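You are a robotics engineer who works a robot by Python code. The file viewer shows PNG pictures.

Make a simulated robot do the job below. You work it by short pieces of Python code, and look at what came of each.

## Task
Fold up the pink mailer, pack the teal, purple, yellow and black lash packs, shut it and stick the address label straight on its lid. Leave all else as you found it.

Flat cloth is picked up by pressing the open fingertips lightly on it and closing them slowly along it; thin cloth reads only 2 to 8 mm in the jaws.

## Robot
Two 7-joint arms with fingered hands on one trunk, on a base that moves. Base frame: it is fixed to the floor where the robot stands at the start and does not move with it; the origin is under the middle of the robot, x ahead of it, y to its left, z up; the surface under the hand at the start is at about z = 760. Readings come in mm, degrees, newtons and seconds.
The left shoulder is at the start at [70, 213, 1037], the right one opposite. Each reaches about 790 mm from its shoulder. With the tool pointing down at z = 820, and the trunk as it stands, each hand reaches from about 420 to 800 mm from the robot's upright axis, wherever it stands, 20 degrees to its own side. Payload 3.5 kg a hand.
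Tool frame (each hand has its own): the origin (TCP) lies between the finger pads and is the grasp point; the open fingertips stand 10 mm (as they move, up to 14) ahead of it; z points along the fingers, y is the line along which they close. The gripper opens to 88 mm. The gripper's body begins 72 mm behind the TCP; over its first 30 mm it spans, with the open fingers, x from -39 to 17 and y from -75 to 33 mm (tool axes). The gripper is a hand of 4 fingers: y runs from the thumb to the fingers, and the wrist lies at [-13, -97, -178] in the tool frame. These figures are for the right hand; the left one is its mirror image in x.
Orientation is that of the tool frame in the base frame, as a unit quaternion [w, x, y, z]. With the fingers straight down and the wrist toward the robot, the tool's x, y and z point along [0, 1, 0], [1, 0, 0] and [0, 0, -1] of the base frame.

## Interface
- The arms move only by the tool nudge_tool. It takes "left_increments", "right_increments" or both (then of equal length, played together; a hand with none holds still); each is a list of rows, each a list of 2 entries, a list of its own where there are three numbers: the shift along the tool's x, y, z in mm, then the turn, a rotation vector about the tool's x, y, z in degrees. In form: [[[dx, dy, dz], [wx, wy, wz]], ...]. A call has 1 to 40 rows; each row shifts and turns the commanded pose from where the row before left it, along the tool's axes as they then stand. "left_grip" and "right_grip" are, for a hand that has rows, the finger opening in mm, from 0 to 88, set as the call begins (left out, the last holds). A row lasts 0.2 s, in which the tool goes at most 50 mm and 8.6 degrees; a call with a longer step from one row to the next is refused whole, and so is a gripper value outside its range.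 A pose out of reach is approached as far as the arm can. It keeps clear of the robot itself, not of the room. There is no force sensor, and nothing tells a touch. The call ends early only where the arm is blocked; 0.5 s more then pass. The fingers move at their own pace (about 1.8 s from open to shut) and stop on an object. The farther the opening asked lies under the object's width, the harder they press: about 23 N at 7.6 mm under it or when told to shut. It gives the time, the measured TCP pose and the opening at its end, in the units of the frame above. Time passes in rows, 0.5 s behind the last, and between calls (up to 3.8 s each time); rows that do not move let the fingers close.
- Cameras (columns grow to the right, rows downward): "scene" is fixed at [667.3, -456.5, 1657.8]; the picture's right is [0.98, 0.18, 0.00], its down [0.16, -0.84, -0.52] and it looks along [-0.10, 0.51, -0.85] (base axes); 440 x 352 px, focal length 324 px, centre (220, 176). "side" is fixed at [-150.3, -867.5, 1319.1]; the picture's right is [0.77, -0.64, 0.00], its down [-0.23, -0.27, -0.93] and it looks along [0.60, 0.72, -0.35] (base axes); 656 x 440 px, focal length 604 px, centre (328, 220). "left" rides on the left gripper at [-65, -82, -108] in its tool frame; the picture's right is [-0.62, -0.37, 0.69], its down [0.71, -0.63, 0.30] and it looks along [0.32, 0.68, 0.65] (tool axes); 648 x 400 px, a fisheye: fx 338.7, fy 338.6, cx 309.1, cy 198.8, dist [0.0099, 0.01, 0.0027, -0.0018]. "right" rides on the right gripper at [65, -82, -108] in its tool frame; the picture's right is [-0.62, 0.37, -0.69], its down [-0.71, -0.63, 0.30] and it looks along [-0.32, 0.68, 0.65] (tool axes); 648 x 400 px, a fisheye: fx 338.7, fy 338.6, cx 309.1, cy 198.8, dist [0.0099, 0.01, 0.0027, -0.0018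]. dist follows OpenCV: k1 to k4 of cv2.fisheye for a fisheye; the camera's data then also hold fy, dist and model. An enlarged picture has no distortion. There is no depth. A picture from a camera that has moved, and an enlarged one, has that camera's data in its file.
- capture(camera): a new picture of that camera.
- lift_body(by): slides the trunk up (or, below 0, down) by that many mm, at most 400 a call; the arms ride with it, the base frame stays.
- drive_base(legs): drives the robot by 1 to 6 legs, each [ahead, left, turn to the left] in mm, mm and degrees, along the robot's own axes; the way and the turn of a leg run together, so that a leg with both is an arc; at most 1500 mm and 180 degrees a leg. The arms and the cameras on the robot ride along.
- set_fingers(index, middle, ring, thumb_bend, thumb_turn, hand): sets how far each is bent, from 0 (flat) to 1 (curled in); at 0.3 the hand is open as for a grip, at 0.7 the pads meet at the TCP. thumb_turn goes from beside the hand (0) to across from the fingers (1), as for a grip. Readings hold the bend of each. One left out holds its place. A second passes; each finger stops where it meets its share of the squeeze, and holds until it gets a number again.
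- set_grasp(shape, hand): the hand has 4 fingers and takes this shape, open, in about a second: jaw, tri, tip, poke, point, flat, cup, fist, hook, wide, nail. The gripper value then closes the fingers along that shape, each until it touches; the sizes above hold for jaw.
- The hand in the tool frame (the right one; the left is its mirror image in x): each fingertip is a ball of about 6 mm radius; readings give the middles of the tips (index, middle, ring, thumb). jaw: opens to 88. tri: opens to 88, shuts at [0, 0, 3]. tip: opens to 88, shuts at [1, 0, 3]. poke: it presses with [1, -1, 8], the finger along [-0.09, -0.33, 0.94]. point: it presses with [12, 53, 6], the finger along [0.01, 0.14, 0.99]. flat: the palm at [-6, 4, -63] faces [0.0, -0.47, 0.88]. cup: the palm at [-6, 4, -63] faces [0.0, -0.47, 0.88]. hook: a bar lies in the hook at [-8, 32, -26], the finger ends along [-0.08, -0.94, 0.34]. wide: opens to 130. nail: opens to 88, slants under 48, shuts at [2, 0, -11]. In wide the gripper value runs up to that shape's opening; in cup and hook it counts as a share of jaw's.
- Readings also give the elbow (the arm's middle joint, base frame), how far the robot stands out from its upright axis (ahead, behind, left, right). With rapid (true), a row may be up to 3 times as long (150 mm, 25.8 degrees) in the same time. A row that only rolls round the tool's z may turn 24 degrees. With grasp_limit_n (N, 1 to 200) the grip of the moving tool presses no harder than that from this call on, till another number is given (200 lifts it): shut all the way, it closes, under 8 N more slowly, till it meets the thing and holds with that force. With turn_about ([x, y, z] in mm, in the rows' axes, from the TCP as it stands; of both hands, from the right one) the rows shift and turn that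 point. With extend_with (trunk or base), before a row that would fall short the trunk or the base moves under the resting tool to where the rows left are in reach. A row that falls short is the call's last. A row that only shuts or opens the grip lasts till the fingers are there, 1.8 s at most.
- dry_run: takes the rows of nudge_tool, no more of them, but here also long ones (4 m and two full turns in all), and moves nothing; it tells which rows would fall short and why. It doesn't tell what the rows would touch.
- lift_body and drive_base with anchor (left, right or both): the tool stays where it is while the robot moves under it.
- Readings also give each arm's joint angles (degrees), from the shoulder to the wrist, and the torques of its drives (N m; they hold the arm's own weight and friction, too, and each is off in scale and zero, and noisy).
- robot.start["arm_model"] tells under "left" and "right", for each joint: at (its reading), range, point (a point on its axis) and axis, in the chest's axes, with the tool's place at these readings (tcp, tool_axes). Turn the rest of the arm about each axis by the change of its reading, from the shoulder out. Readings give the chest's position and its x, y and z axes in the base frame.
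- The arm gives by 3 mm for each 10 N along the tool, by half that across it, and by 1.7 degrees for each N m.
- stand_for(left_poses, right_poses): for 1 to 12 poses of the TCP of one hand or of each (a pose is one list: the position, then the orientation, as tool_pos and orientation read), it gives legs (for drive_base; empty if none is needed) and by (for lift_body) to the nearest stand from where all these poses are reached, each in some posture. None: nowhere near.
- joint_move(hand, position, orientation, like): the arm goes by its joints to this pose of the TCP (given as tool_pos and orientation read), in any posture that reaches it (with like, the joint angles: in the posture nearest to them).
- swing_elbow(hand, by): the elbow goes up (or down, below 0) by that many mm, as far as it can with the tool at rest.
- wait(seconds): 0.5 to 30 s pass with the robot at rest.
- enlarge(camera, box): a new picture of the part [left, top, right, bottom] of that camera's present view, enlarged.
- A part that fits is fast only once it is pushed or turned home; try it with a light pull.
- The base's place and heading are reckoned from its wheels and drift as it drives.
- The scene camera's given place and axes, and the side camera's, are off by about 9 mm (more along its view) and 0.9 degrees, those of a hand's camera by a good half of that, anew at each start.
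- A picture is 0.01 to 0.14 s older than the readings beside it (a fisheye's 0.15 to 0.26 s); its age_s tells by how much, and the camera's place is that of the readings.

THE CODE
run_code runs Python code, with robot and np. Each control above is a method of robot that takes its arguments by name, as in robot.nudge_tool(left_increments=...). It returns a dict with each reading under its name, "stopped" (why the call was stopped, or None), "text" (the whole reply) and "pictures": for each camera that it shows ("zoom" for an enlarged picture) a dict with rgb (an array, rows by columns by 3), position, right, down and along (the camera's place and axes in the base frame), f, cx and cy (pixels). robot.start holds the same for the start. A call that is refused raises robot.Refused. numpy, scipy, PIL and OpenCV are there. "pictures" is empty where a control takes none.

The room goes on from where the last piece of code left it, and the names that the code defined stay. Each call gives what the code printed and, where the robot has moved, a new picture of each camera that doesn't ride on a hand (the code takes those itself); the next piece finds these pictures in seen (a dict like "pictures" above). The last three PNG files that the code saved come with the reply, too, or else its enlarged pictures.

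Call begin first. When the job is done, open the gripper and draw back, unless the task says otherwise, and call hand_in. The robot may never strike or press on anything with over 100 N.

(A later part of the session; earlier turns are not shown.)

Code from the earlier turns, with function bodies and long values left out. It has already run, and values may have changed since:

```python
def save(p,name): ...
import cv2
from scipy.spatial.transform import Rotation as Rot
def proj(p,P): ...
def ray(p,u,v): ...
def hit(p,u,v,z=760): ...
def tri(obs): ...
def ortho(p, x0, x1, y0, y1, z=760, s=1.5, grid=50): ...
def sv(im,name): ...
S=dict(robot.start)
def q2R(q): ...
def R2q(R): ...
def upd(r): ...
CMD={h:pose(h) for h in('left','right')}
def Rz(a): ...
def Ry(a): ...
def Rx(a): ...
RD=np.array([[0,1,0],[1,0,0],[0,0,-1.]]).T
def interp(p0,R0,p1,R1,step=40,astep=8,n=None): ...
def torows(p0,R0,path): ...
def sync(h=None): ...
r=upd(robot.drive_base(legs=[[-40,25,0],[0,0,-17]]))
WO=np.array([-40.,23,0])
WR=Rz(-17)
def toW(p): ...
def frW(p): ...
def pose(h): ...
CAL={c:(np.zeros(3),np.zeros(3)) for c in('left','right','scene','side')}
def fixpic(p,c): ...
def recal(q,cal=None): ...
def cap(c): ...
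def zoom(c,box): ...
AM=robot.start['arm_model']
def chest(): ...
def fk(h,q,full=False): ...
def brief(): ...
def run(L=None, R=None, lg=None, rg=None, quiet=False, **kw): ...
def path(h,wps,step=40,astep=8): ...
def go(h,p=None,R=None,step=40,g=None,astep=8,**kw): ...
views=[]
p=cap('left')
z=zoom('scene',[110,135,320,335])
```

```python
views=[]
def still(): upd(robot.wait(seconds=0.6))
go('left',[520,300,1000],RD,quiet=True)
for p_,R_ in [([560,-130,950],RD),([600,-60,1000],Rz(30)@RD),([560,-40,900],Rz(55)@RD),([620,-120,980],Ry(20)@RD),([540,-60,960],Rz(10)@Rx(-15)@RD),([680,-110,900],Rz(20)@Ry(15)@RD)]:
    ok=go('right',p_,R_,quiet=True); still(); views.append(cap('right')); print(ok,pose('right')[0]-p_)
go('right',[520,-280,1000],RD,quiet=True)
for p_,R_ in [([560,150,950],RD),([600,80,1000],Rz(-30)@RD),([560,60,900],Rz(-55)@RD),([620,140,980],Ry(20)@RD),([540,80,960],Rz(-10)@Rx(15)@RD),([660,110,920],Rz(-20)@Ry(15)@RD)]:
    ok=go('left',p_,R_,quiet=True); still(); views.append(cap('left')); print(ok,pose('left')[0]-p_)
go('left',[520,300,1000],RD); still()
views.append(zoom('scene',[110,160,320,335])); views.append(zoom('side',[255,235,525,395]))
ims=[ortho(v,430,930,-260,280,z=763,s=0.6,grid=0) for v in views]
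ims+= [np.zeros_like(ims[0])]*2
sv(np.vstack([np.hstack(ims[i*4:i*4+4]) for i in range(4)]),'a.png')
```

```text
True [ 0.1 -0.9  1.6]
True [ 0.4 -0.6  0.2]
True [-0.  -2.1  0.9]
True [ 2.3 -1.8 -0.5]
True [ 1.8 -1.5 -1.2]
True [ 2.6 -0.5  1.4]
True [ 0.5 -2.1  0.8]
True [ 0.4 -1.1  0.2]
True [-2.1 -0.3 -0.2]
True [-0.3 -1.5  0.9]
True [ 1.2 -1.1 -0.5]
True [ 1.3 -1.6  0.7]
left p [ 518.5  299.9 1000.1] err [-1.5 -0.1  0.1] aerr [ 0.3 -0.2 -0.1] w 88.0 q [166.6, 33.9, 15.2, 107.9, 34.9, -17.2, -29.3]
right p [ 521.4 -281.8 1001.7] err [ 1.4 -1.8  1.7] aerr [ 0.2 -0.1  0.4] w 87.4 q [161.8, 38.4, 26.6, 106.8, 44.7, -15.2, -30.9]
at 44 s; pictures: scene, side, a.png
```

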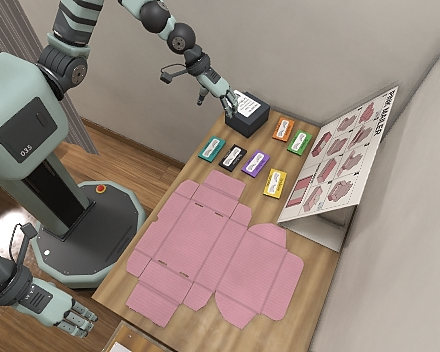

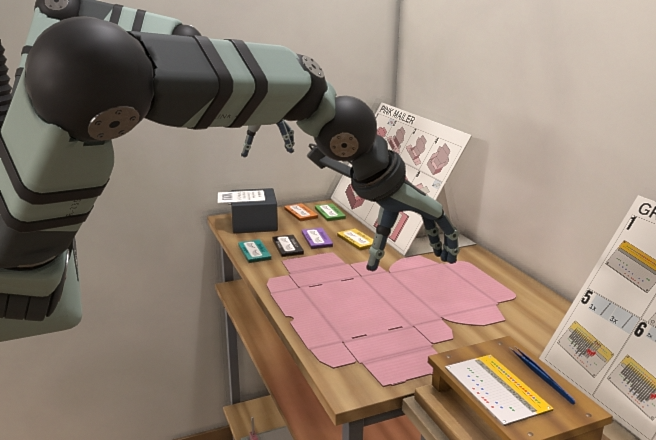

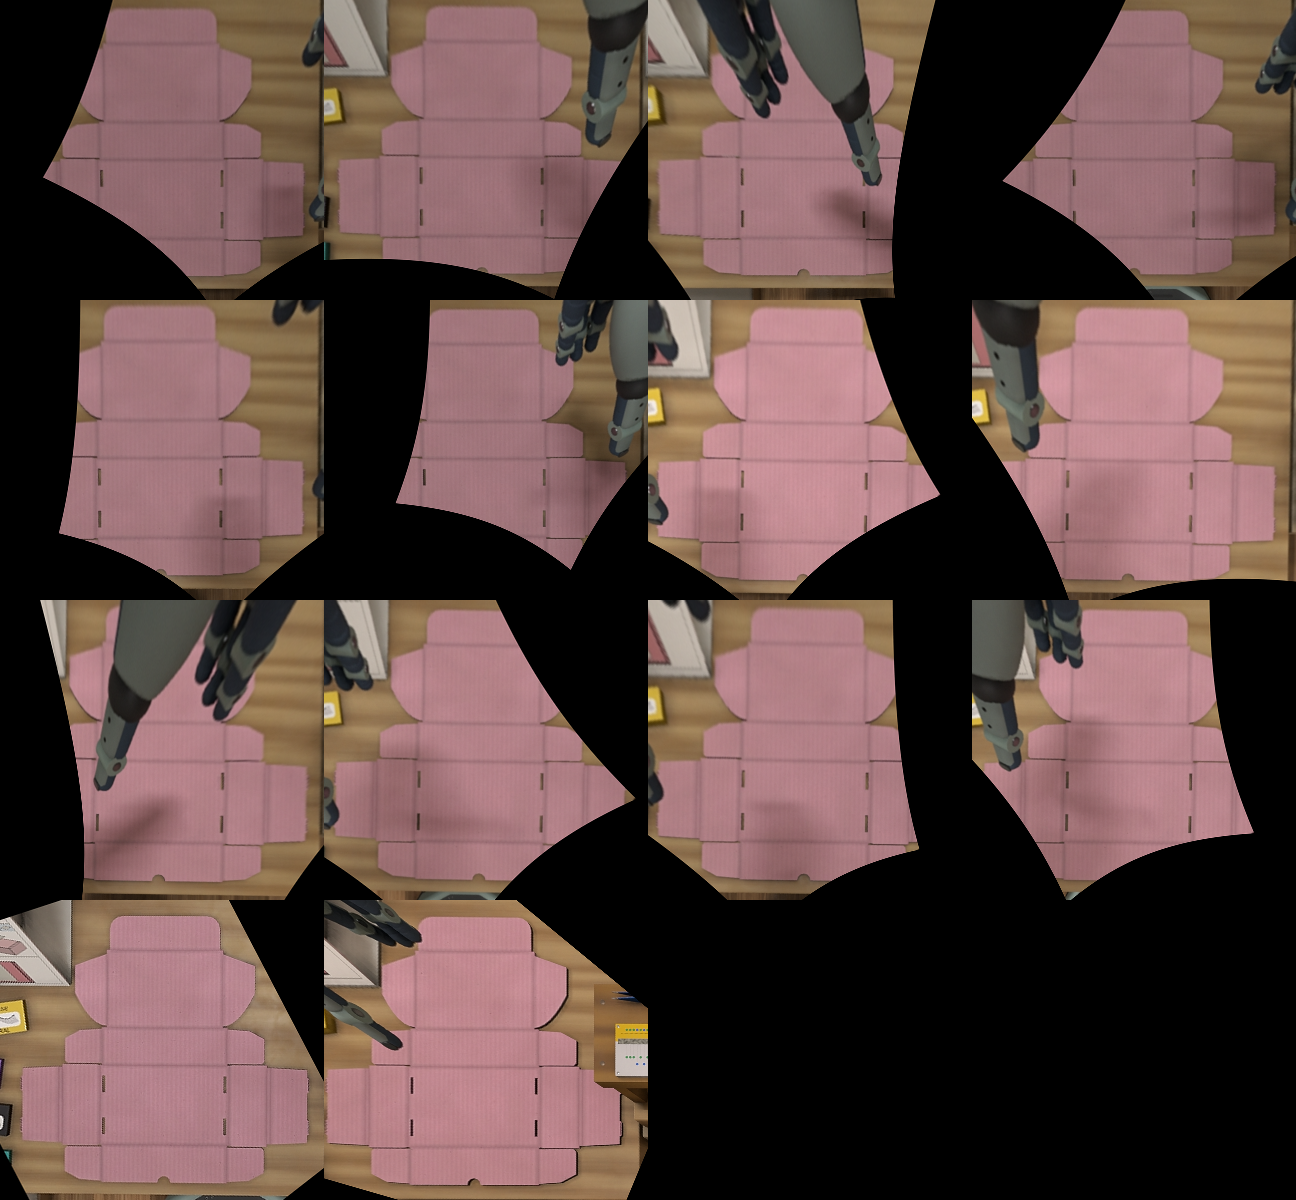

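```python
X0,X1,Y0,Y1,SC=410,950,-280,310,2.0
def pinkmask(im):
    f=im.astype(np.float32); R_,G,B=f[...,0],f[...,1],f[...,2]
    return (np.clip((B-G+14)/14,0,1)*np.clip((R_-G-12)/14,0,1)*np.clip((R_-70)/40,0,1)).astype(np.float32)
ref=ortho(views[12],X0,X1,Y0,Y1,z=763,s=SC,grid=0); refm=cv2.GaussianBlur(pinkmask(ref),(0,0),1.5)
feats=[(623,109),(553,109),(622,-94),(552,-94),(464,8),(898,92),(898,-80),(845,101),(845,-89),(820,156),(820,-144),(720,112),(718,-95),(707,165),(705,-153),(655,174),(653,-161),(649,245),(646,-232),(529,244),(525,-231),(519,175),(516,-160),(470,165),(467,-150)]
def topx(x,y): return (Y1-y)*SC,(X1-x)*SC
def match_all():
    obs=[]
    for vi,v in enumerate(views):
        im=ortho(v,X0,X1,Y0,Y1,z=763,s=SC,grid=0); m=cv2.GaussianBlur(pinkmask(im),(0,0),1.5)
        f=im.astype(int); bad=((f.sum(-1)==0)|((f[...,0]-f[...,1]<4)&(f.sum(-1)>120))).astype(np.uint8)
        for fi,(x,y) in enumerate(feats):
            c,r_=map(int,topx(x,y)); w=36; s=SR
            if min(c,r_)<w+s or r_+w+s>=m.shape[0] or c+w+s>=m.shape[1]: continue
            T=refm[r_-w:r_+w+1,c-w:c+w+1]; I=m[r_-w-s:r_+w+s+1,c-w-s:c+w+s+1]
            res=cv2.matchTemplate(I,T,cv2.TM_CCOEFF_NORMED); _,mx,_,(a,b)=cv2.minMaxLoc(res)
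            if mx<0.8 or a in(0,2*s) or b in(0,2*s): continue
            if bad[r_+b-s-w:r_+b-s+w,c+a-s-w:c+a-s+w].mean()>0.01: continue
            da=0.5*(res[b,a-1]-res[b,a+1])/(res[b,a-1]-2*res[b,a]+res[b,a+1]); db=0.5*(res[b-1,a]-res[b+1,a])/(res[b-1,a]-2*res[b,a]+res[b+1,a])
            P=np.array([X1-(r_+b-s+db)/SC,Y1-(c+a-s+da)/SC,763.])
            obs.append((vi,fi,*proj(v,P)))
    return obs
SR=44
obs=match_all(); print(len(obs),np.bincount([o[0] for o in obs]))
from scipy.optimize import least_squares
cams=['left','right','scene','side']
def unpack(x): return {c:(x[6*i:6*i+3],x[6*i+3:6*i+6]/1000) for i,c in enumerate(cams)},x[24],x[25:].reshape(-1,2)
def resid(x):
    cal,z,F=unpack(x); vs=[recal(v,cal) for v in views]; r=[]
    for vi,fi,u,v_ in obs: r+=list((hit(vs[vi],u,v_,z)[:2]-F[fi])/0.7)
    for i,c in enumerate(cams):
        k=0.55 if i<2 else 1
        r+=list(x[6*i:6*i+3]/(6*k))+list(x[6*i+3:6*i+6]/(10*k))
    r+=list((F-np.array(feats)).ravel()/200)
    return np.array(r)
x0=np.r_[np.zeros(24),763,np.array(feats,float).ravel()]
sol=least_squares(resid,x0,loss='soft_l1'); cal,zt,F=unpack(sol.x)
print(zt,{c:(cal[c][0],np.degrees(cal[c][1])) for c in cams}); rr=resid(sol.x)[:2*len(obs)].reshape(-1,2)*0.7
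for vi in range(len(views)):
    k=[i for i,o in enumerate(obs) if o[0]==vi]; print(vi,rr[k].mean(0),rr[k].std(0))
print(F)
```

```text
194 [12 18 11 14 15  8 13 18 13 16 15  8 23 10]
761.3951734194609 {'left': (array([-0.8, -1.4,  2.9]), array([ 0.3, -0.3, -0.7])), 'right': (array([ 6.5, -6.2, -4.3]), array([0.7, 0.2, 0.1])), 'scene': (array([ 5.9,  3.1, -3.2]), array([0.6, 0.2, 0.2])), 'side': (array([ 0.3, 81.3, -5.3]), array([-2.4, -0.3, -2. ]))}
0 [ 0.5 -1.5] [1.4 6.1]
1 [ 0.1 -0.1] [0.3 0.4]
2 [-3.8 -1.8] [8.4 5. ]
3 [-2.3 -2.2] [9.3 6.9]
4 [-1.6 -0.9] [5.2 4.8]
5 [-4.  -8.4] [ 7.4 13.9]
6 [0.4 0.5] [0.3 0.3]
7 [-0.2 -0. ] [0.4 1.3]
8 [-0.5 -0.2] [0.6 2.5]
9 [-0.1 -0.3] [0.3 0.8]
10 [0.2 0.1] [0.3 0.3]
11 [-0.6  0.3] [0.2 0.2]
12 [1.5 2.2] [7.2 9.1]
13 [ 1.7 -3. ] [12.1 11.6]
[[ 625.   123. ]
 [ 554.4  123. ]
 [ 624.8  -81.9]
 [ 554.6  -82.3]
 [ 464.5   20.6]
 [ 900.7  105.8]
 [ 900.3  -66.2]
 [ 847.6  114.7]
 [ 847.2  -75.2]
 [ 822.5  170.2]
 [ 822.  -130.4]
 [ 722.3  125.9]
 [ 720.5  -81.6]
 [ 709.2  180.4]
 [ 707.7 -140.5]
 [ 656.6  188.8]
 [ 655.6 -148.4]
 [ 650.2  261.1]
 [ 649.2 -221.9]
 [ 507.5  229.7]
 [ 528.1 -215.1]
 [ 519.4  190.3]
 [ 517.7 -150.3]
 [ 455.7  162. ]
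 [ 469.3 -147.7]]
at 44 s; pictures: none, as the robot has not moved
```

```python
cal['side']=(np.array([0,-15.,0]),np.zeros(3))
feats0=np.array(feats,float); feats=[tuple(f) for f in feats0+np.array([2,13.])]
for it,SR in enumerate([20,10,8]):
    CAL.update(cal); views=[recal(v) for v in views]
    ref=ortho(views[12],X0,X1,Y0,Y1,z=763,s=SC,grid=0); refm=cv2.GaussianBlur(pinkmask(ref),(0,0),1.5)
    obs=match_all()
    x0=np.r_[np.zeros(24),763,np.array(feats,float).ravel()]
    sol=least_squares(resid,x0,loss='soft_l1')
    rr=resid(sol.x)[:2*len(obs)].reshape(-1,2)*0.7
    obs=[o for o,e in zip(obs,rr) if np.linalg.norm(e)<2.0]
    sol=least_squares(resid,sol.x,loss='soft_l1'); cal,zt,F=unpack(sol.x)
    print(len(obs),zt,{c:(cal[c][0],np.degrees(cal[c][1])) for c in cams})
rr=resid(sol.x)[:2*len(obs)].reshape(-1,2)*0.7
for vi in range(len(views)):
    k=[i for i,o in enumerate(obs) if o[0]==vi]; print(vi,len(k),rr[k].mean(0),rr[k].std(0))
CAL.update(cal); views=[recal(v) for v in views]
sv(ortho(views[12],430,930,-260,300,z=zt,s=2.2),'a.png')
sv(ortho(views[13],430,930,-260,300,z=zt,s=2.2),'b.png')
```

```text
210 761.0372594797518 {'left': (array([-0.8, -2.6,  4. ]), array([ 0.2, -0.3, -0.7])), 'right': (array([ 7.6, -6.9, -4.3]), array([0.7, 0.1, 0. ])), 'scene': (array([ 4.7,  0.8, -2.9]), array([0.8, 0.1, 0.2])), 'side': (array([-0.2,  0.8,  2.1]), array([-0.5, -0.2, -0.3]))}
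210 761.0281439072379 {'left': (array([-0.7, -2.5,  4.1]), array([ 0.2, -0.3, -0.7])), 'right': (array([ 7.5, -6.8, -4.3]), array([0.7, 0.1, 0.1])), 'scene': (array([ 4.8,  0.9, -2.9]), array([0.8, 0.1, 0.1])), 'side': (array([-0.2,  1.1,  1.7]), array([-0.5, -0.2, -0.3]))}
207 761.0467998802101 {'left': (array([-0.4, -2.7,  4.4]), array([ 0.2, -0.3, -0.8])), 'right': (array([ 7.4, -6.7, -4.3]), array([ 0.7,  0.1, -0. ])), 'scene': (array([ 5.3,  1.5, -3.6]), array([0.8, 0.2, 0.2])), 'side': (array([1.4, 1. , 1.8]), array([-0.5, -0.2, -0.2]))}
0 13 [-0.   0.3] [0.1 0.2]
1 19 [ 0.1 -0.3] [0.3 0.2]
2 12 [-0.1 -0.4] [0.2 0.6]
3 14 [1.  0.3] [0.1 0.2]
4 14 [-0.3  0.1] [0.4 0.4]
5 8 [ 0.3 -0.7] [0.8 0.6]
6 13 [0.4 0.3] [0.2 0.2]
7 18 [-0.2  0.1] [0.3 0.3]
8 11 [-0.6 -1.3] [0.2 0.3]
9 16 [-0.1 -0.1] [0.2 0.3]
10 15 [0.3 0.3] [0.3 0.2]
11 10 [-0.7  0.4] [0.2 0.3]
12 23 [ 0. -0.] [0.2 0.4]
13 21 [0. 0.] [0.2 0.5]
at 44 s; pictures: a.png, b.png
```

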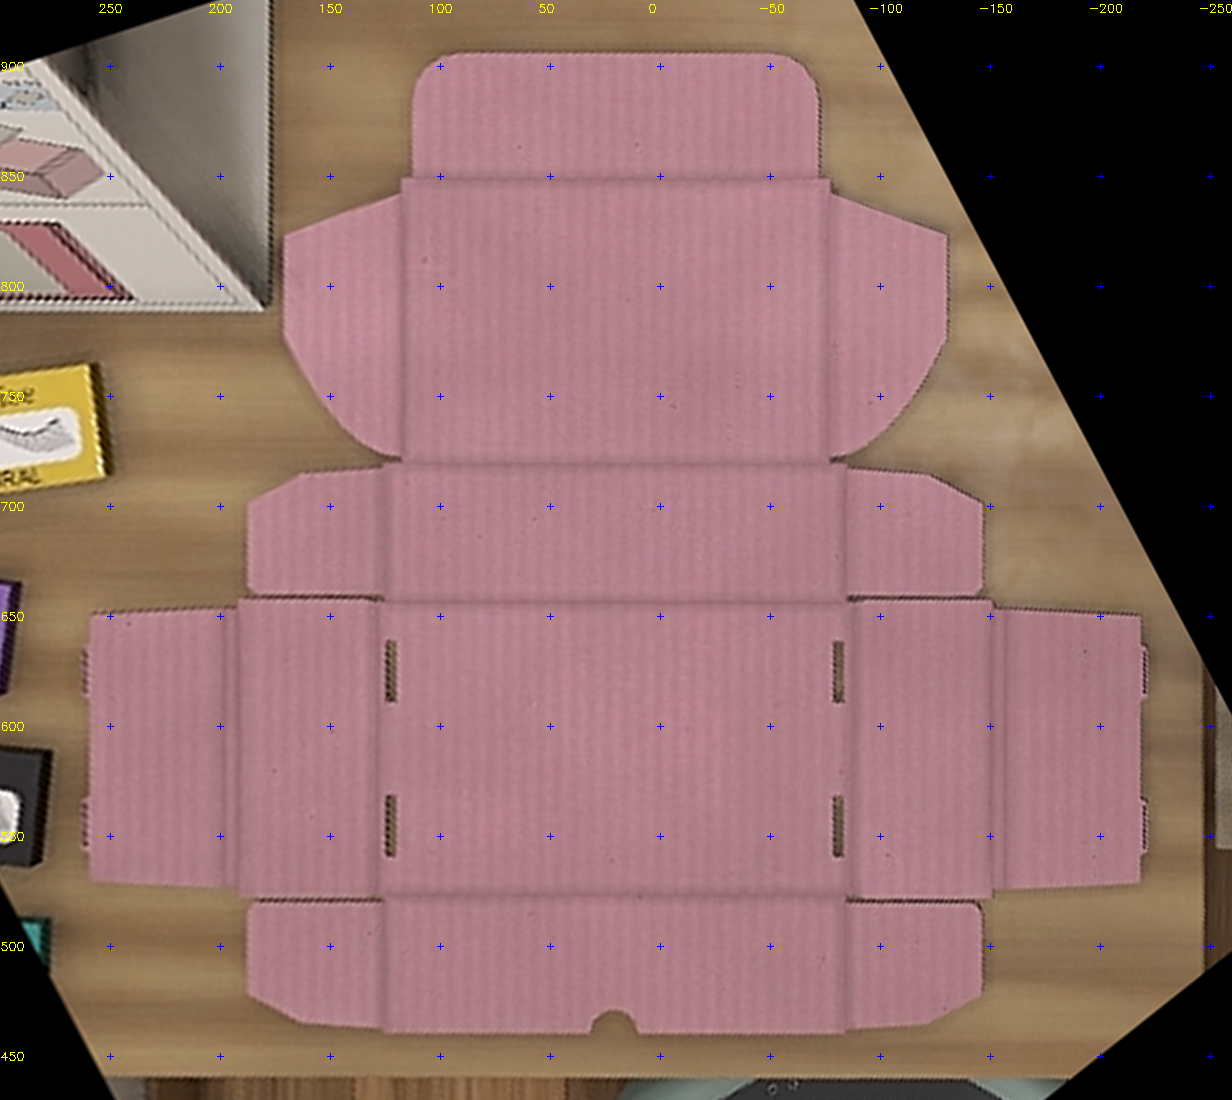

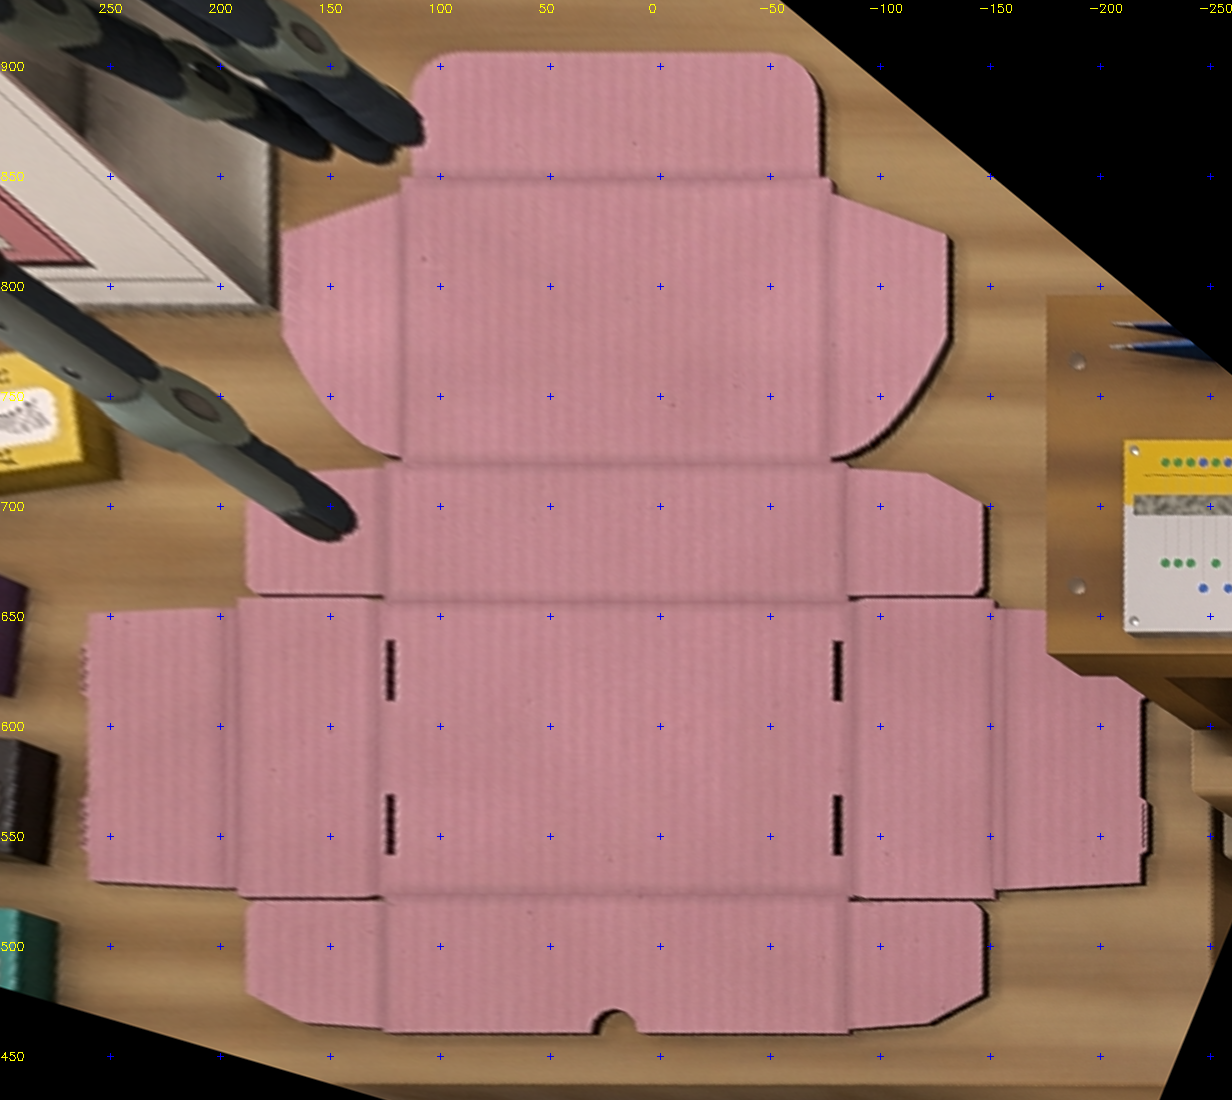

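```python
import pickle
pickle.dump(dict(CAL=CAL),open('cal.pkl','wb'))
def zoomat(c,P,half,ref={}):
    if c in('left','right') or c not in ref: ref[c]=cap(c)
    p=ref[c]; q=dict(p); o,R=p['raw']; 
    u,v=proj(p,P); d=np.linalg.norm(np.array(P)-p['position']); H,W=p['rgb'].shape[:2]
    hp=half*p['f']/d; hw=hp*(W/H if c in('scene','side') else 1)
    return zoom(c,[max(0,u-hw),max(0,v-hp),min(W,u+hw),min(H,v+hp)])
def planeview(p,O,ax,ay,xr,yr,s=3,grid=20):
    xs=np.arange(xr[0],xr[1],1/s); ys=np.arange(yr[0],yr[1],1/s); X,Y=np.meshgrid(xs,ys)
    uv=proj(p,np.array(O)+X[...,None]*np.array(ax)+Y[...,None]*np.array(ay)).astype(np.float32)
    im=cv2.remap(np.ascontiguousarray(p['rgb']),uv[...,0],uv[...,1],cv2.INTER_CUBIC)
    if grid:
        gx=[g for g in range(-2000,2000,grid) if xr[0]<=g<xr[1]]; gy=[g for g in range(-2000,2000,grid) if yr[0]<=g<yr[1]]
        for a in gx:
            for b in gy: cv2.drawMarker(im,(int((a-xr[0])*s),int((b-yr[0])*s)),(255,255,0),cv2.MARKER_CROSS,4,1)
            cv2.putText(im,str(a),(int((a-xr[0])*s)-10,10),0,0.33,(255,0,0),1)
        for b in gy: cv2.putText(im,str(b),(0,int((b-yr[0])*s)+4),0,0.33,(255,0,0),1)
    return im
def shape(h,s): return upd(robot.set_grasp(shape=s,hand=h))
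def grip(h,g,**kw):
    return run(**({'L':[CMD[h]],'lg':g} if h=='left' else {'R':[CMD[h]],'rg':g}),quiet=True,**kw)
sc=cap('side'); print(sc['position'],cap('scene')['position'])
go('right',[520,-250,1020],Rz(-30)@Rx(-22)@RD)
def handpic(h='right',xr=(-90,110),yr=(-130,30),s=3):
    p,R=pose(h); z=zoomat('side',p+R@np.array([0,10,-50]),100); im=planeview(z,p,R[:,1],R[:,2],xr,yr,s)
    return im
p,R=pose('right'); d=p-sc['position']; print(R.T@d/np.linalg.norm(d)*100)
z=zoomat('side',p+R@np.array([0,-50,-110]),190); sv(planeview(z,p,R[:,1],R[:,2],(-260,120),(-300,30),2.5),'a.png')
ims=[]
for s_,g in [('jaw',88),('jaw',0),('nail',48),('nail',20),('nail',0),('poke',None),('point',None),('flat',None)]:
    if S['right_shape']!=s_: shape('right',s_)
    if g is not None: grip('right',g)
    still(); print(s_,g,S['right_grip_width'],S['right_bend'],S['right_fingertips']); ims.append(handpic())
sv(np.vstack([np.hstack(ims[0:2]),np.hstack(ims[2:4])]),'b.png');sv(np.vstack([np.hstack(ims[4:6]),np.hstack(ims[6:8])]),'c.png')
```

```text
[ 156.3 -882.9 1320.9] [ 821.9 -250.3 1654.2]
left p [ 518.8  300.4 1000. ] err [-1.2  0.4  0. ] aerr [ 0.1 -0.2 -0.1] w 88.0 q [166.6, 33.9, 15.2, 107.9, 34.9, -17.3, -29.3]
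right p [ 521.9 -251.8 1021.6] err [ 1.9 -1.8  1.6] aerr [-0.3 -0.1  0.3] w 87.4 q [152.5, 3.1, 28.7, 92.3, 68.4, -25.7, -8.1]
[100.    0.5   0.2]
jaw 88 87.4 [0.3, 0.3, 0.3, 0.3, 0.97] [[5.4, 49.9, 2.5], [-9.4, 49.9, 2.5], [-23.0, 49.8, 0.2], [0.2, -49.8, 1.6]]
jaw 0 0.0 [0.71, 0.71, 0.71, 0.72, 1.0] [[4.4, -0.4, 3.1], [-10.2, 1.4, 2.1], [-23.4, 2.1, 0.1], [-3.5, 1.2, 0.2]]
nail 48 48.1 [0.55, 0.93, 0.95, 0.38, 1.0] [[0.6, 29.4, -10.6], [-7.1, -3.5, -39.3], [-21.1, -6.8, -45.9], [-0.4, -30.7, -10.9]]
nail 20 19.8 [0.71, 0.93, 0.95, 0.5, 1.0] [[2.5, 16.4, -9.8], [-7.1, -3.5, -39.3], [-20.8, -5.8, -46.4], [1.7, -16.3, -10.6]]
nail 0 0.0 [0.76, 0.97, 0.98, 0.55, 1.0] [[3.7, 2.7, -11.8], [-6.8, -3.2, -44.7], [-21.1, -5.8, -51.5], [1.4, -4.5, -11.7]]
poke None 0.0 [0.71, 0.93, 0.95, 1.0, 1.0] [[2.2, -0.1, 3.2], [-7.1, -3.1, -38.6], [-20.3, -6.7, -46.1], [5.1, -1.9, -34.0]]
point None 80.6 [0.29, 1.0, 1.0, 0.99, 0.87] [[12.4, 53.0, -1.4], [-7.9, -5.8, -47.6], [-21.6, -8.3, -52.4], [15.6, 25.9, -23.3]]
flat None 80.6 [0.0, 0.0, 0.0, 0.7, 0.0] [[9.8, 80.6, -20.8], [-9.1, 89.1, -15.7], [-26.5, 82.6, -19.7], [33.3, 48.2, -39.9]]
at 64 s; pictures: scene, side, a.png, b.png, c.png
```

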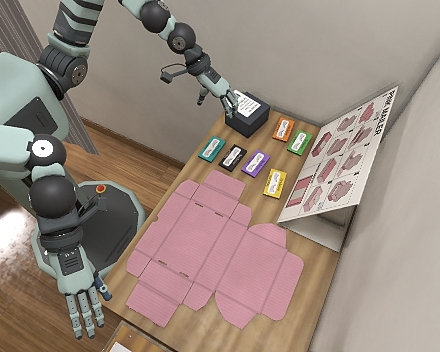

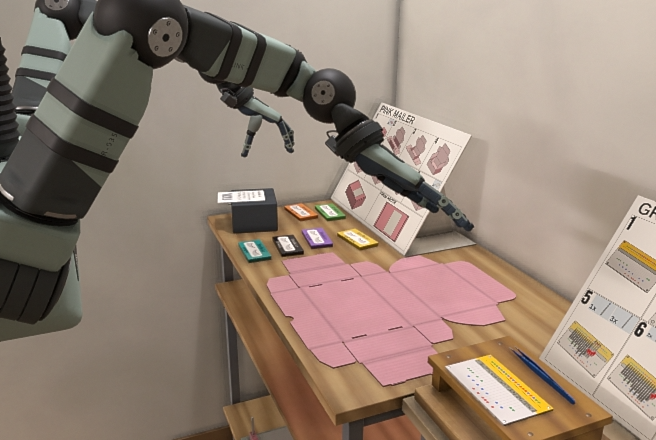

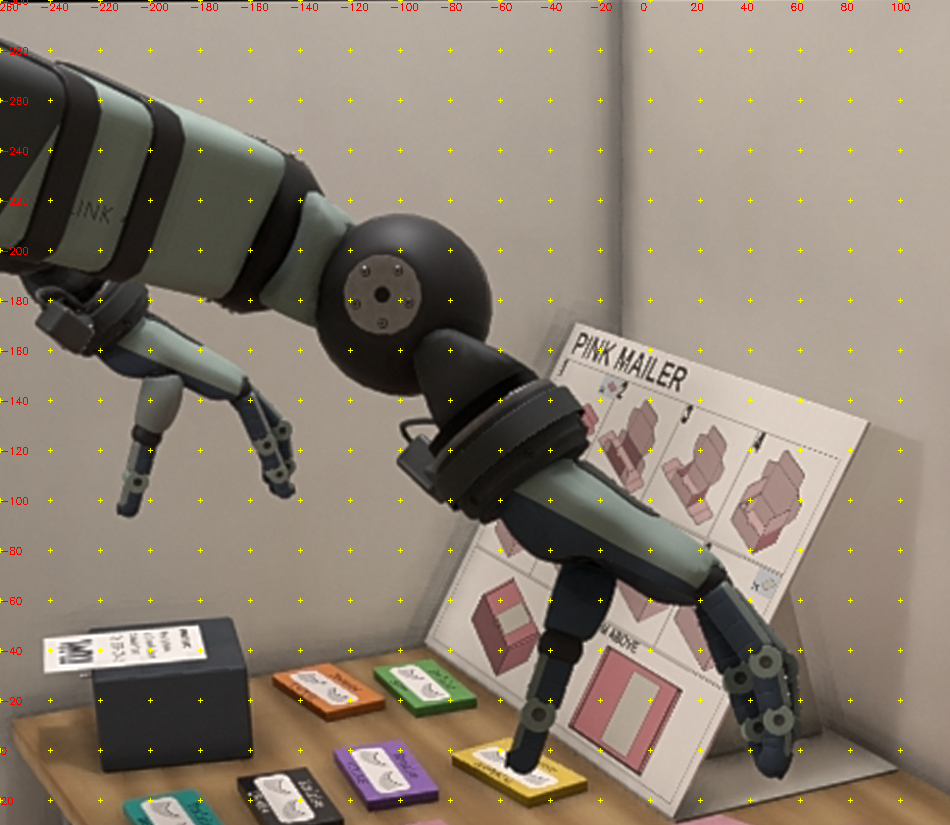

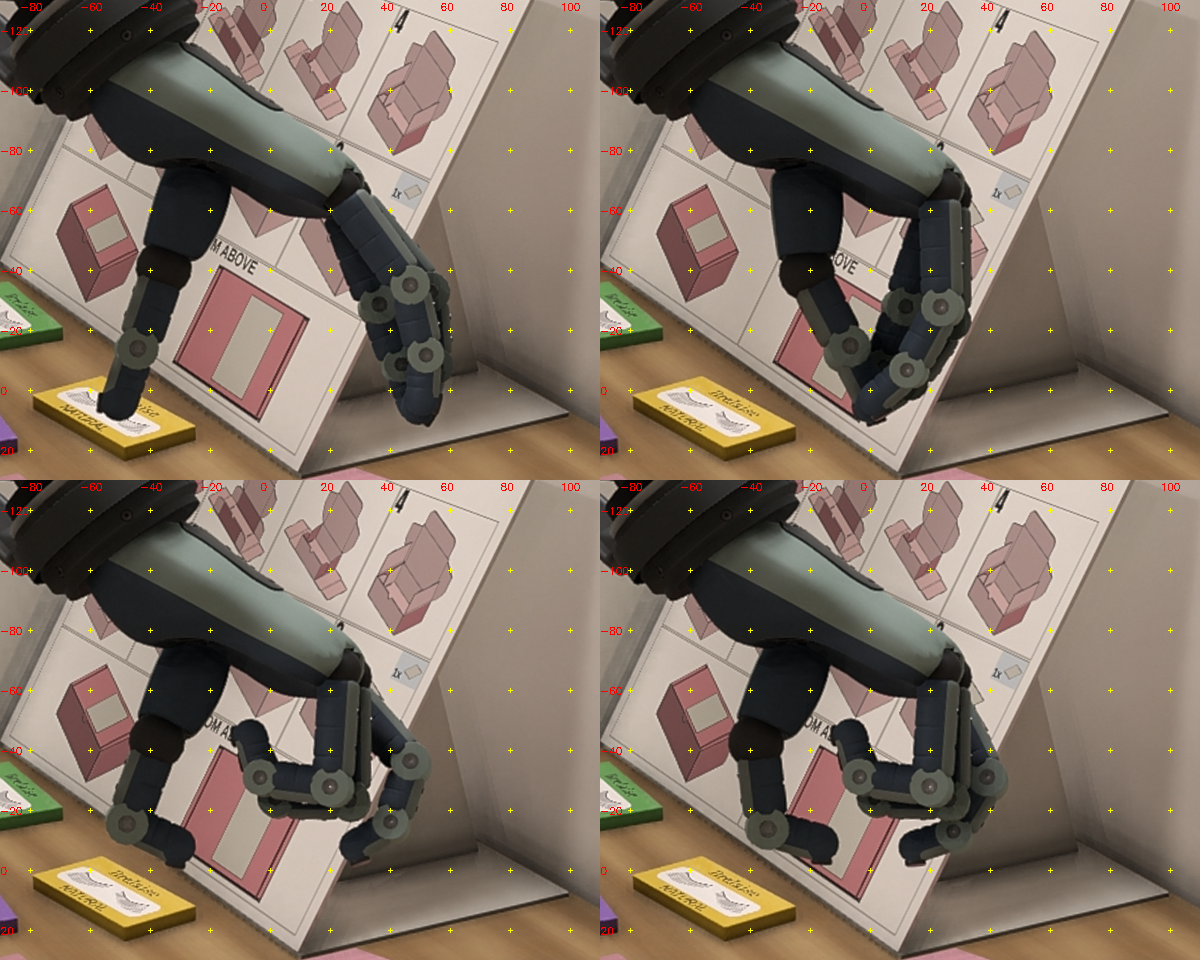

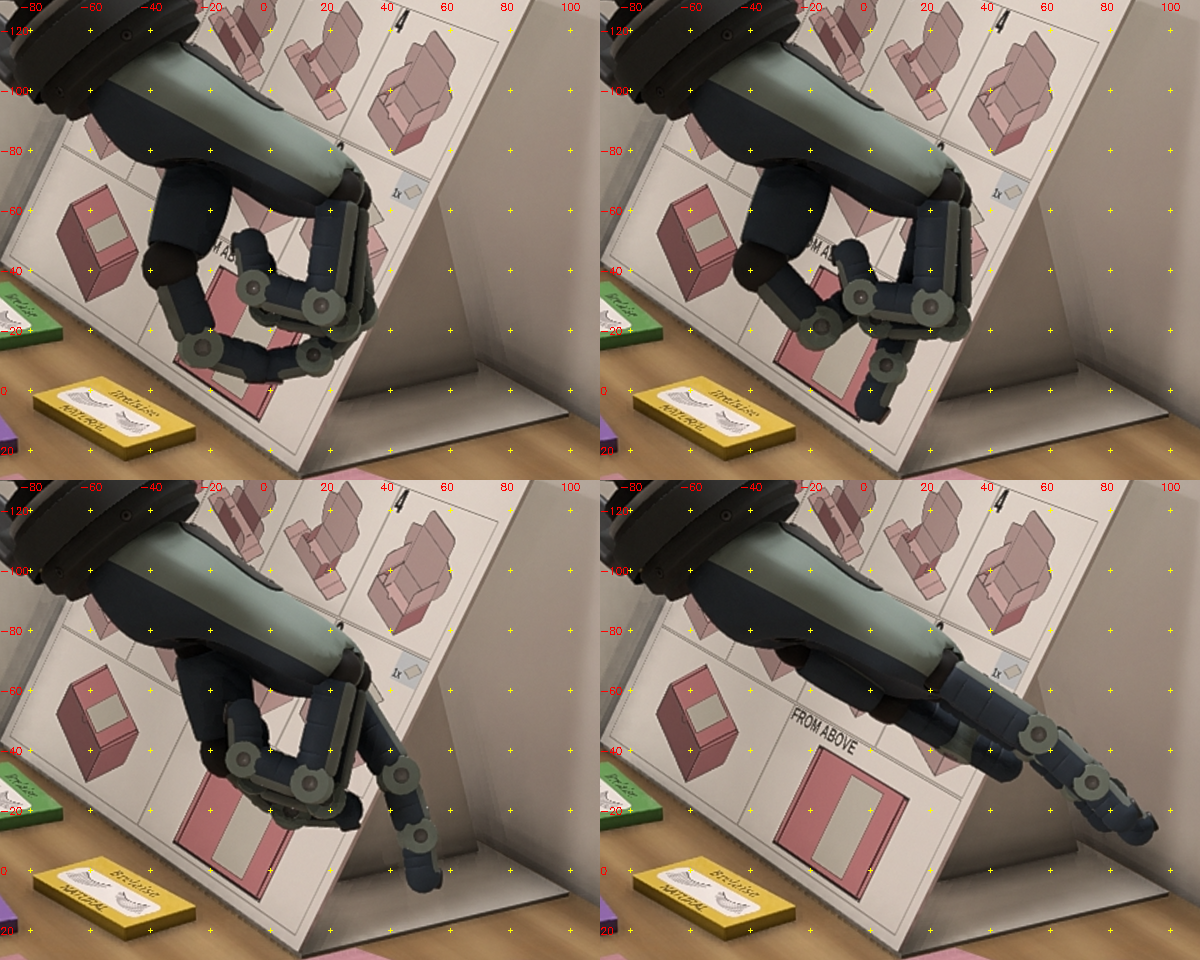

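```python
shape('right','nail'); grip('right',46); still()
def tippic(P,s=8,half=36):
    p,R=pose('right'); z=zoomat('side',p+R@np.array([0,P[0],P[1]]),half); return planeview(z,p,R[:,1],R[:,2],(P[0]-55,P[0]+55),(P[1]-30,P[1]+25),s,grid=10)
print(S['right_bend'],S['right_fingertips']); a=tippic((0,-15))
upd(robot.set_fingers(index=0,middle=0,ring=0,hand='right')); still(); print(S['right_bend'],S['right_fingertips']); b=tippic((0,-15))
sv(np.vstack([a,b]),'a.png')
c=handpic()
shape('right','nail'); grip('right',46)
upd(robot.set_fingers(thumb_bend=0,hand='right')); still(); print(S['right_bend'],S['right_fingertips']); d=handpic()
upd(robot.set_fingers(thumb_turn=0,hand='right')); still(); print(S['right_bend'],S['right_fingertips']); e=handpic()
shape('right','hook'); still(); print(S['right_bend'],S['right_fingertips']); f=handpic()
sv(np.vstack([np.hstack([c,d]),np.hstack([e,f])]),'b.png')
shape('right','nail'); grip('right',46); still()
p,R=pose('right'); save(zoomat('right',p+R@np.array([0,0,-10]),45),'c.png')
```

```text
[0.55, 0.93, 0.95, 0.38, 1.0] [[0.4, 29.6, -10.9], [-6.6, -3.4, -39.7], [-20.8, -5.9, -47.6], [-0.2, -29.2, -11.2]]
[0.16, 0.58, 0.68, 0.38, 1.0] [[8.9, 66.7, -11.7], [-7.9, 26.1, -8.1], [-22.5, 18.0, -12.8], [-0.2, -29.2, -11.2]]
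[0.56, 0.93, 0.95, 0.01, 1.0] [[-0.4, 29.0, -10.5], [-6.9, -3.4, -39.1], [-20.6, -5.6, -46.3], [-17.5, -57.8, -6.6]]
[0.56, 0.93, 0.95, 0.02, 0.69] [[-0.4, 29.0, -10.5], [-6.9, -3.4, -39.1], [-20.6, -5.6, -46.3], [36.7, -64.7, -12.8]]
[0.59, 0.53, 0.58, 0.76, 0.13] [[6.7, 28.8, -13.3], [-8.8, 31.1, -8.0], [-23.7, 26.4, -13.2], [41.0, 40.8, -34.4]]
at 81 s; pictures: scene, side, a.png, b.png, c.png
```

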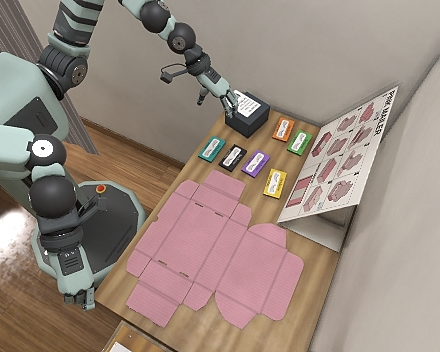

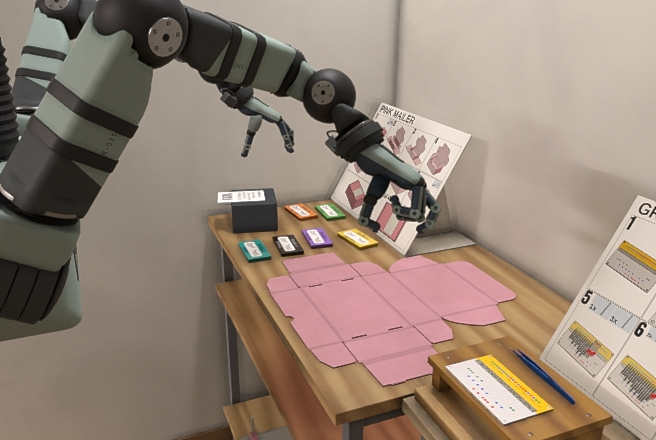

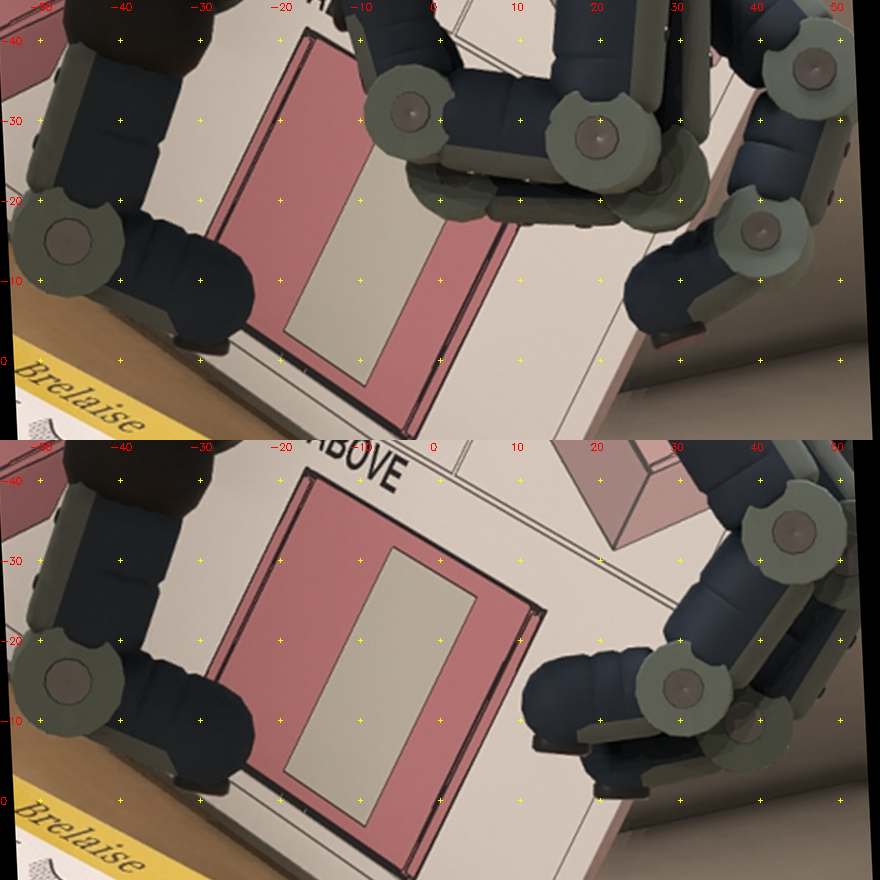

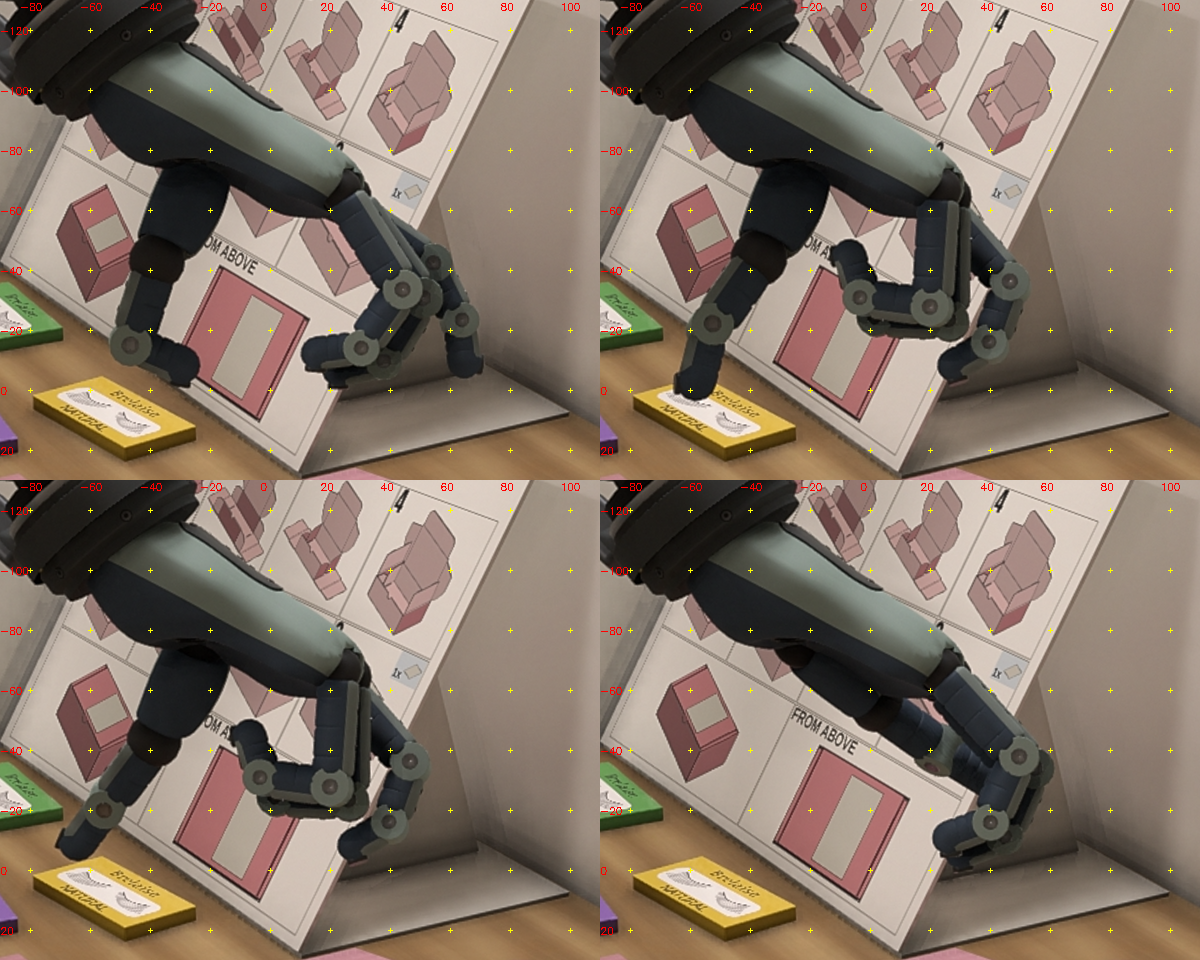

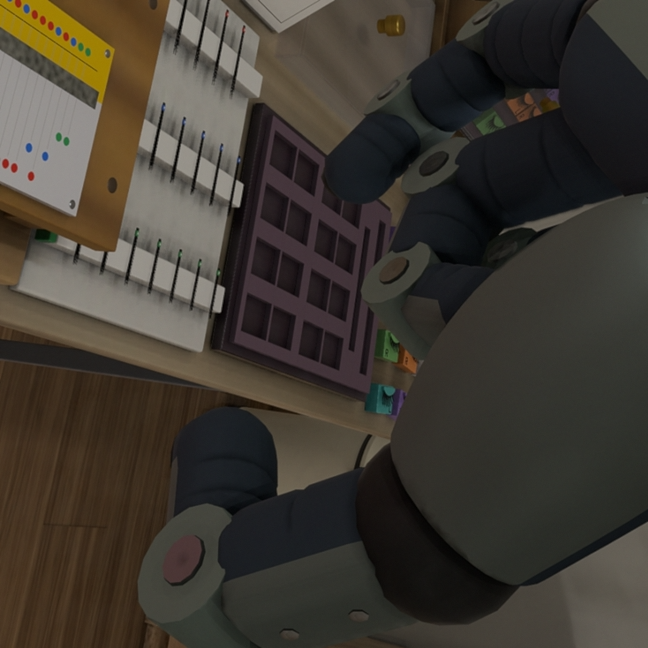

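```python
def tips(h):
    p,R=pose(h); return p+np.array(S[h+'_fingertips'])@R.T
def jac(h):
    o,C=chest(); P,R,pts,axs=fk(h,S[h+'_joint angles'],True)
    return np.array([C@np.cross(a,P-p)/1000 for p,a in zip(pts,axs)])
def tq(h): return np.array(S[h+'_joint torques'])
def force(h,t0): return np.linalg.lstsq(jac(h),-(tq(h)-t0),rcond=None)[0]
def dry(h,wps):
    rows=torows(*CMD[h],[(np.array(p,float),R) for p,R in wps])
    r=robot.dry_run(**{h+'_increments':rows}); print(r['text'])
go('right',[500,-200,950],RD,quiet=True)
RL=Rz(-75)@RD
dry('left',[([590,65,900],RL),([590,65,768],RL)])
go('left',[590,65,900],RL); go('left',[590,65,790],RL,step=25); still(); sync('left')
go('left',[590,65,776],RL,step=10); t0=tq('left')
for z in [774,772,771,770,769,768,767,766]:
    go('left',[590,65,z],RL,quiet=True); print(z,pose('left')[0],tips('left')[:,2],force('left',t0),S['left_bend'])
```

```text
every row is in reach
left fingertips at the last pose, as now bent (base frame): [[537.0, -136.0, 767.0], [551.0, -138.0, 766.0], [565.0, -138.0, 769.0], [545.0, -38.0, 768.0]]
left p [590.2  65.2 899.8] err [ 0.2  0.2 -0.2] aerr [ 0.3 -0.   0.2] w 88.0 q [125.6, 14.3, 30.8, 73.1, -2.3, -44.8, -68.6]
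right p [ 502.2 -200.6  949.6] err [ 2.2 -0.6 -0.4] aerr [ 0.1 -0.1  0.3] w 47.4 q [155.1, 32.1, 34.3, 118.2, 44.5, -4.1, -14.4]
left p [589.9  65.7 791.3] err [-0.1  0.7  1.3] aerr [ 0.3 -0.   0.2] w 88.0 q [113.4, 12.8, 27.8, 71.8, -6.5, -35.1, -72.9]
right p [ 501.9 -200.5  949.8] err [ 1.9 -0.5 -0.2] aerr [ 0.1 -0.1  0.3] w 47.4 q [155.1, 32.1, 34.3, 118.3, 44.6, -4.1, -14.3]
left p [590.7  63.5 776.8] err [ 0.7 -1.5  0.8] aerr [-0.3 -0.2 -0.3] w 88.0 q [111.2, 12.7, 27.6, 70.8, -7.6, -34.4, -73.8]
right p [ 502.1 -200.6  949.8] err [ 2.1 -0.6 -0.2] aerr [ 0.1 -0.1  0.3] w 47.4 q [155.1, 32.1, 34.3, 118.2, 44.6, -4.1, -14.3]
774 [590.4  63.6 773.2] [771.4 770.4 773.2 772.7] [-1.7  2.   2.1] [0.3, 0.3, 0.3, 0.3, 0.97]
772 [591.   64.  772.8] [770.9 769.9 772.7 772.4] [-1.3  1.   1.8] [0.3, 0.3, 0.3, 0.3, 0.97]
771 [590.9  64.  772.5] [770.8 769.8 772.6 771.9] [-3.1  2.2  6.8] [0.3, 0.3, 0.3, 0.3, 0.97]
770 [590.9  64.1 772.3] [770.7 769.7 772.6 771.6] [-1.2  1.5  6.3] [0.3, 0.3, 0.3, 0.3, 0.97]
769 [590.9  64.8 772.6] [771.1 770.1 773.  771.8] [-3.2  2.3  9.2] [0.3, 0.3, 0.3, 0.3, 0.97]
768 [591.1  64.7 772.2] [770.8 770.  772.9 771.2] [-3.7  3.4 11.5] [0.3, 0.3, 0.3, 0.3, 0.97]
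767 [591.2  64.5 772.1] [770.8 770.  772.9 771. ] [-4.3  3.4 14.7] [0.3, 0.3, 0.3, 0.3, 0.97]
766 [590.6  63.2 771.6] [770.6 769.4 772.7 769.6] [-5.3  4.4 18.5] [0.3, 0.31, 0.3, 0.29, 0.97]
at 92 s; pictures: scene, side
```

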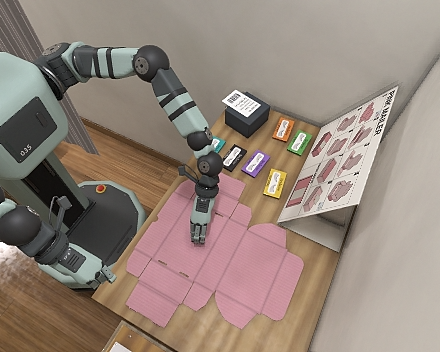

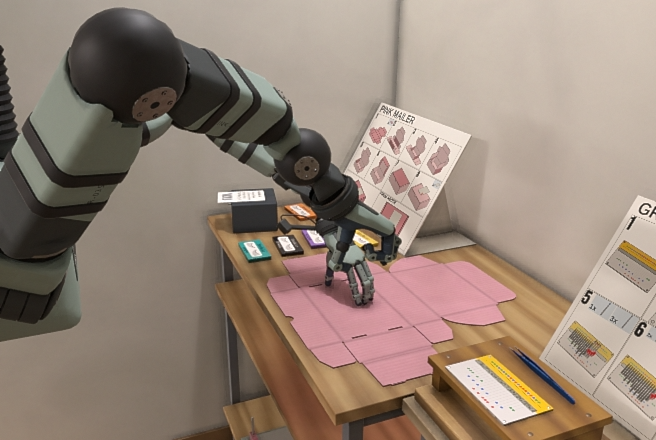

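```python
def mark(p,pts,col=(0,255,0)):
    im=p['rgb'].copy()
    for P in np.atleast_2d(pts):
        u,v=proj(p,P); cv2.drawMarker(im,(int(round(u)),int(round(v))),col,cv2.MARKER_CROSS,8,1)
    return im
z=zoomat('side',[590,40,790],55); sv(mark(z,tips('left')),'a.png')
for i in range(2): upd(robot.set_fingers(index=0,middle=0,ring=0,hand='right'))
still(); print(S['right_bend'],S['right_fingertips'])
dry('right',[([480,-50,850],RD),([480,-50,760],RD)])
print(S['stands out'])
z=zoomat('left',[590,15,765],40); sv(mark(z,tips('left')),'b.png')
```

```text
[0.0, 0.12, 0.15, 0.38, 1.0] [[9.5, 80.9, -21.0], [-9.5, 75.5, -8.3], [-25.7, 68.0, -11.3], [0.0, -30.1, -10.9]]
every row is in reach
right fingertips at the last pose, as now bent (base frame): [[486.0, -180.0, 781.0], [477.0, -198.0, 768.0], [463.0, -211.0, 772.0], [377.0, -158.0, 771.0]]
[636.0, 265.0, 335.0, 429.0]
at 97 s; pictures: scene, side, a.png, b.png
```

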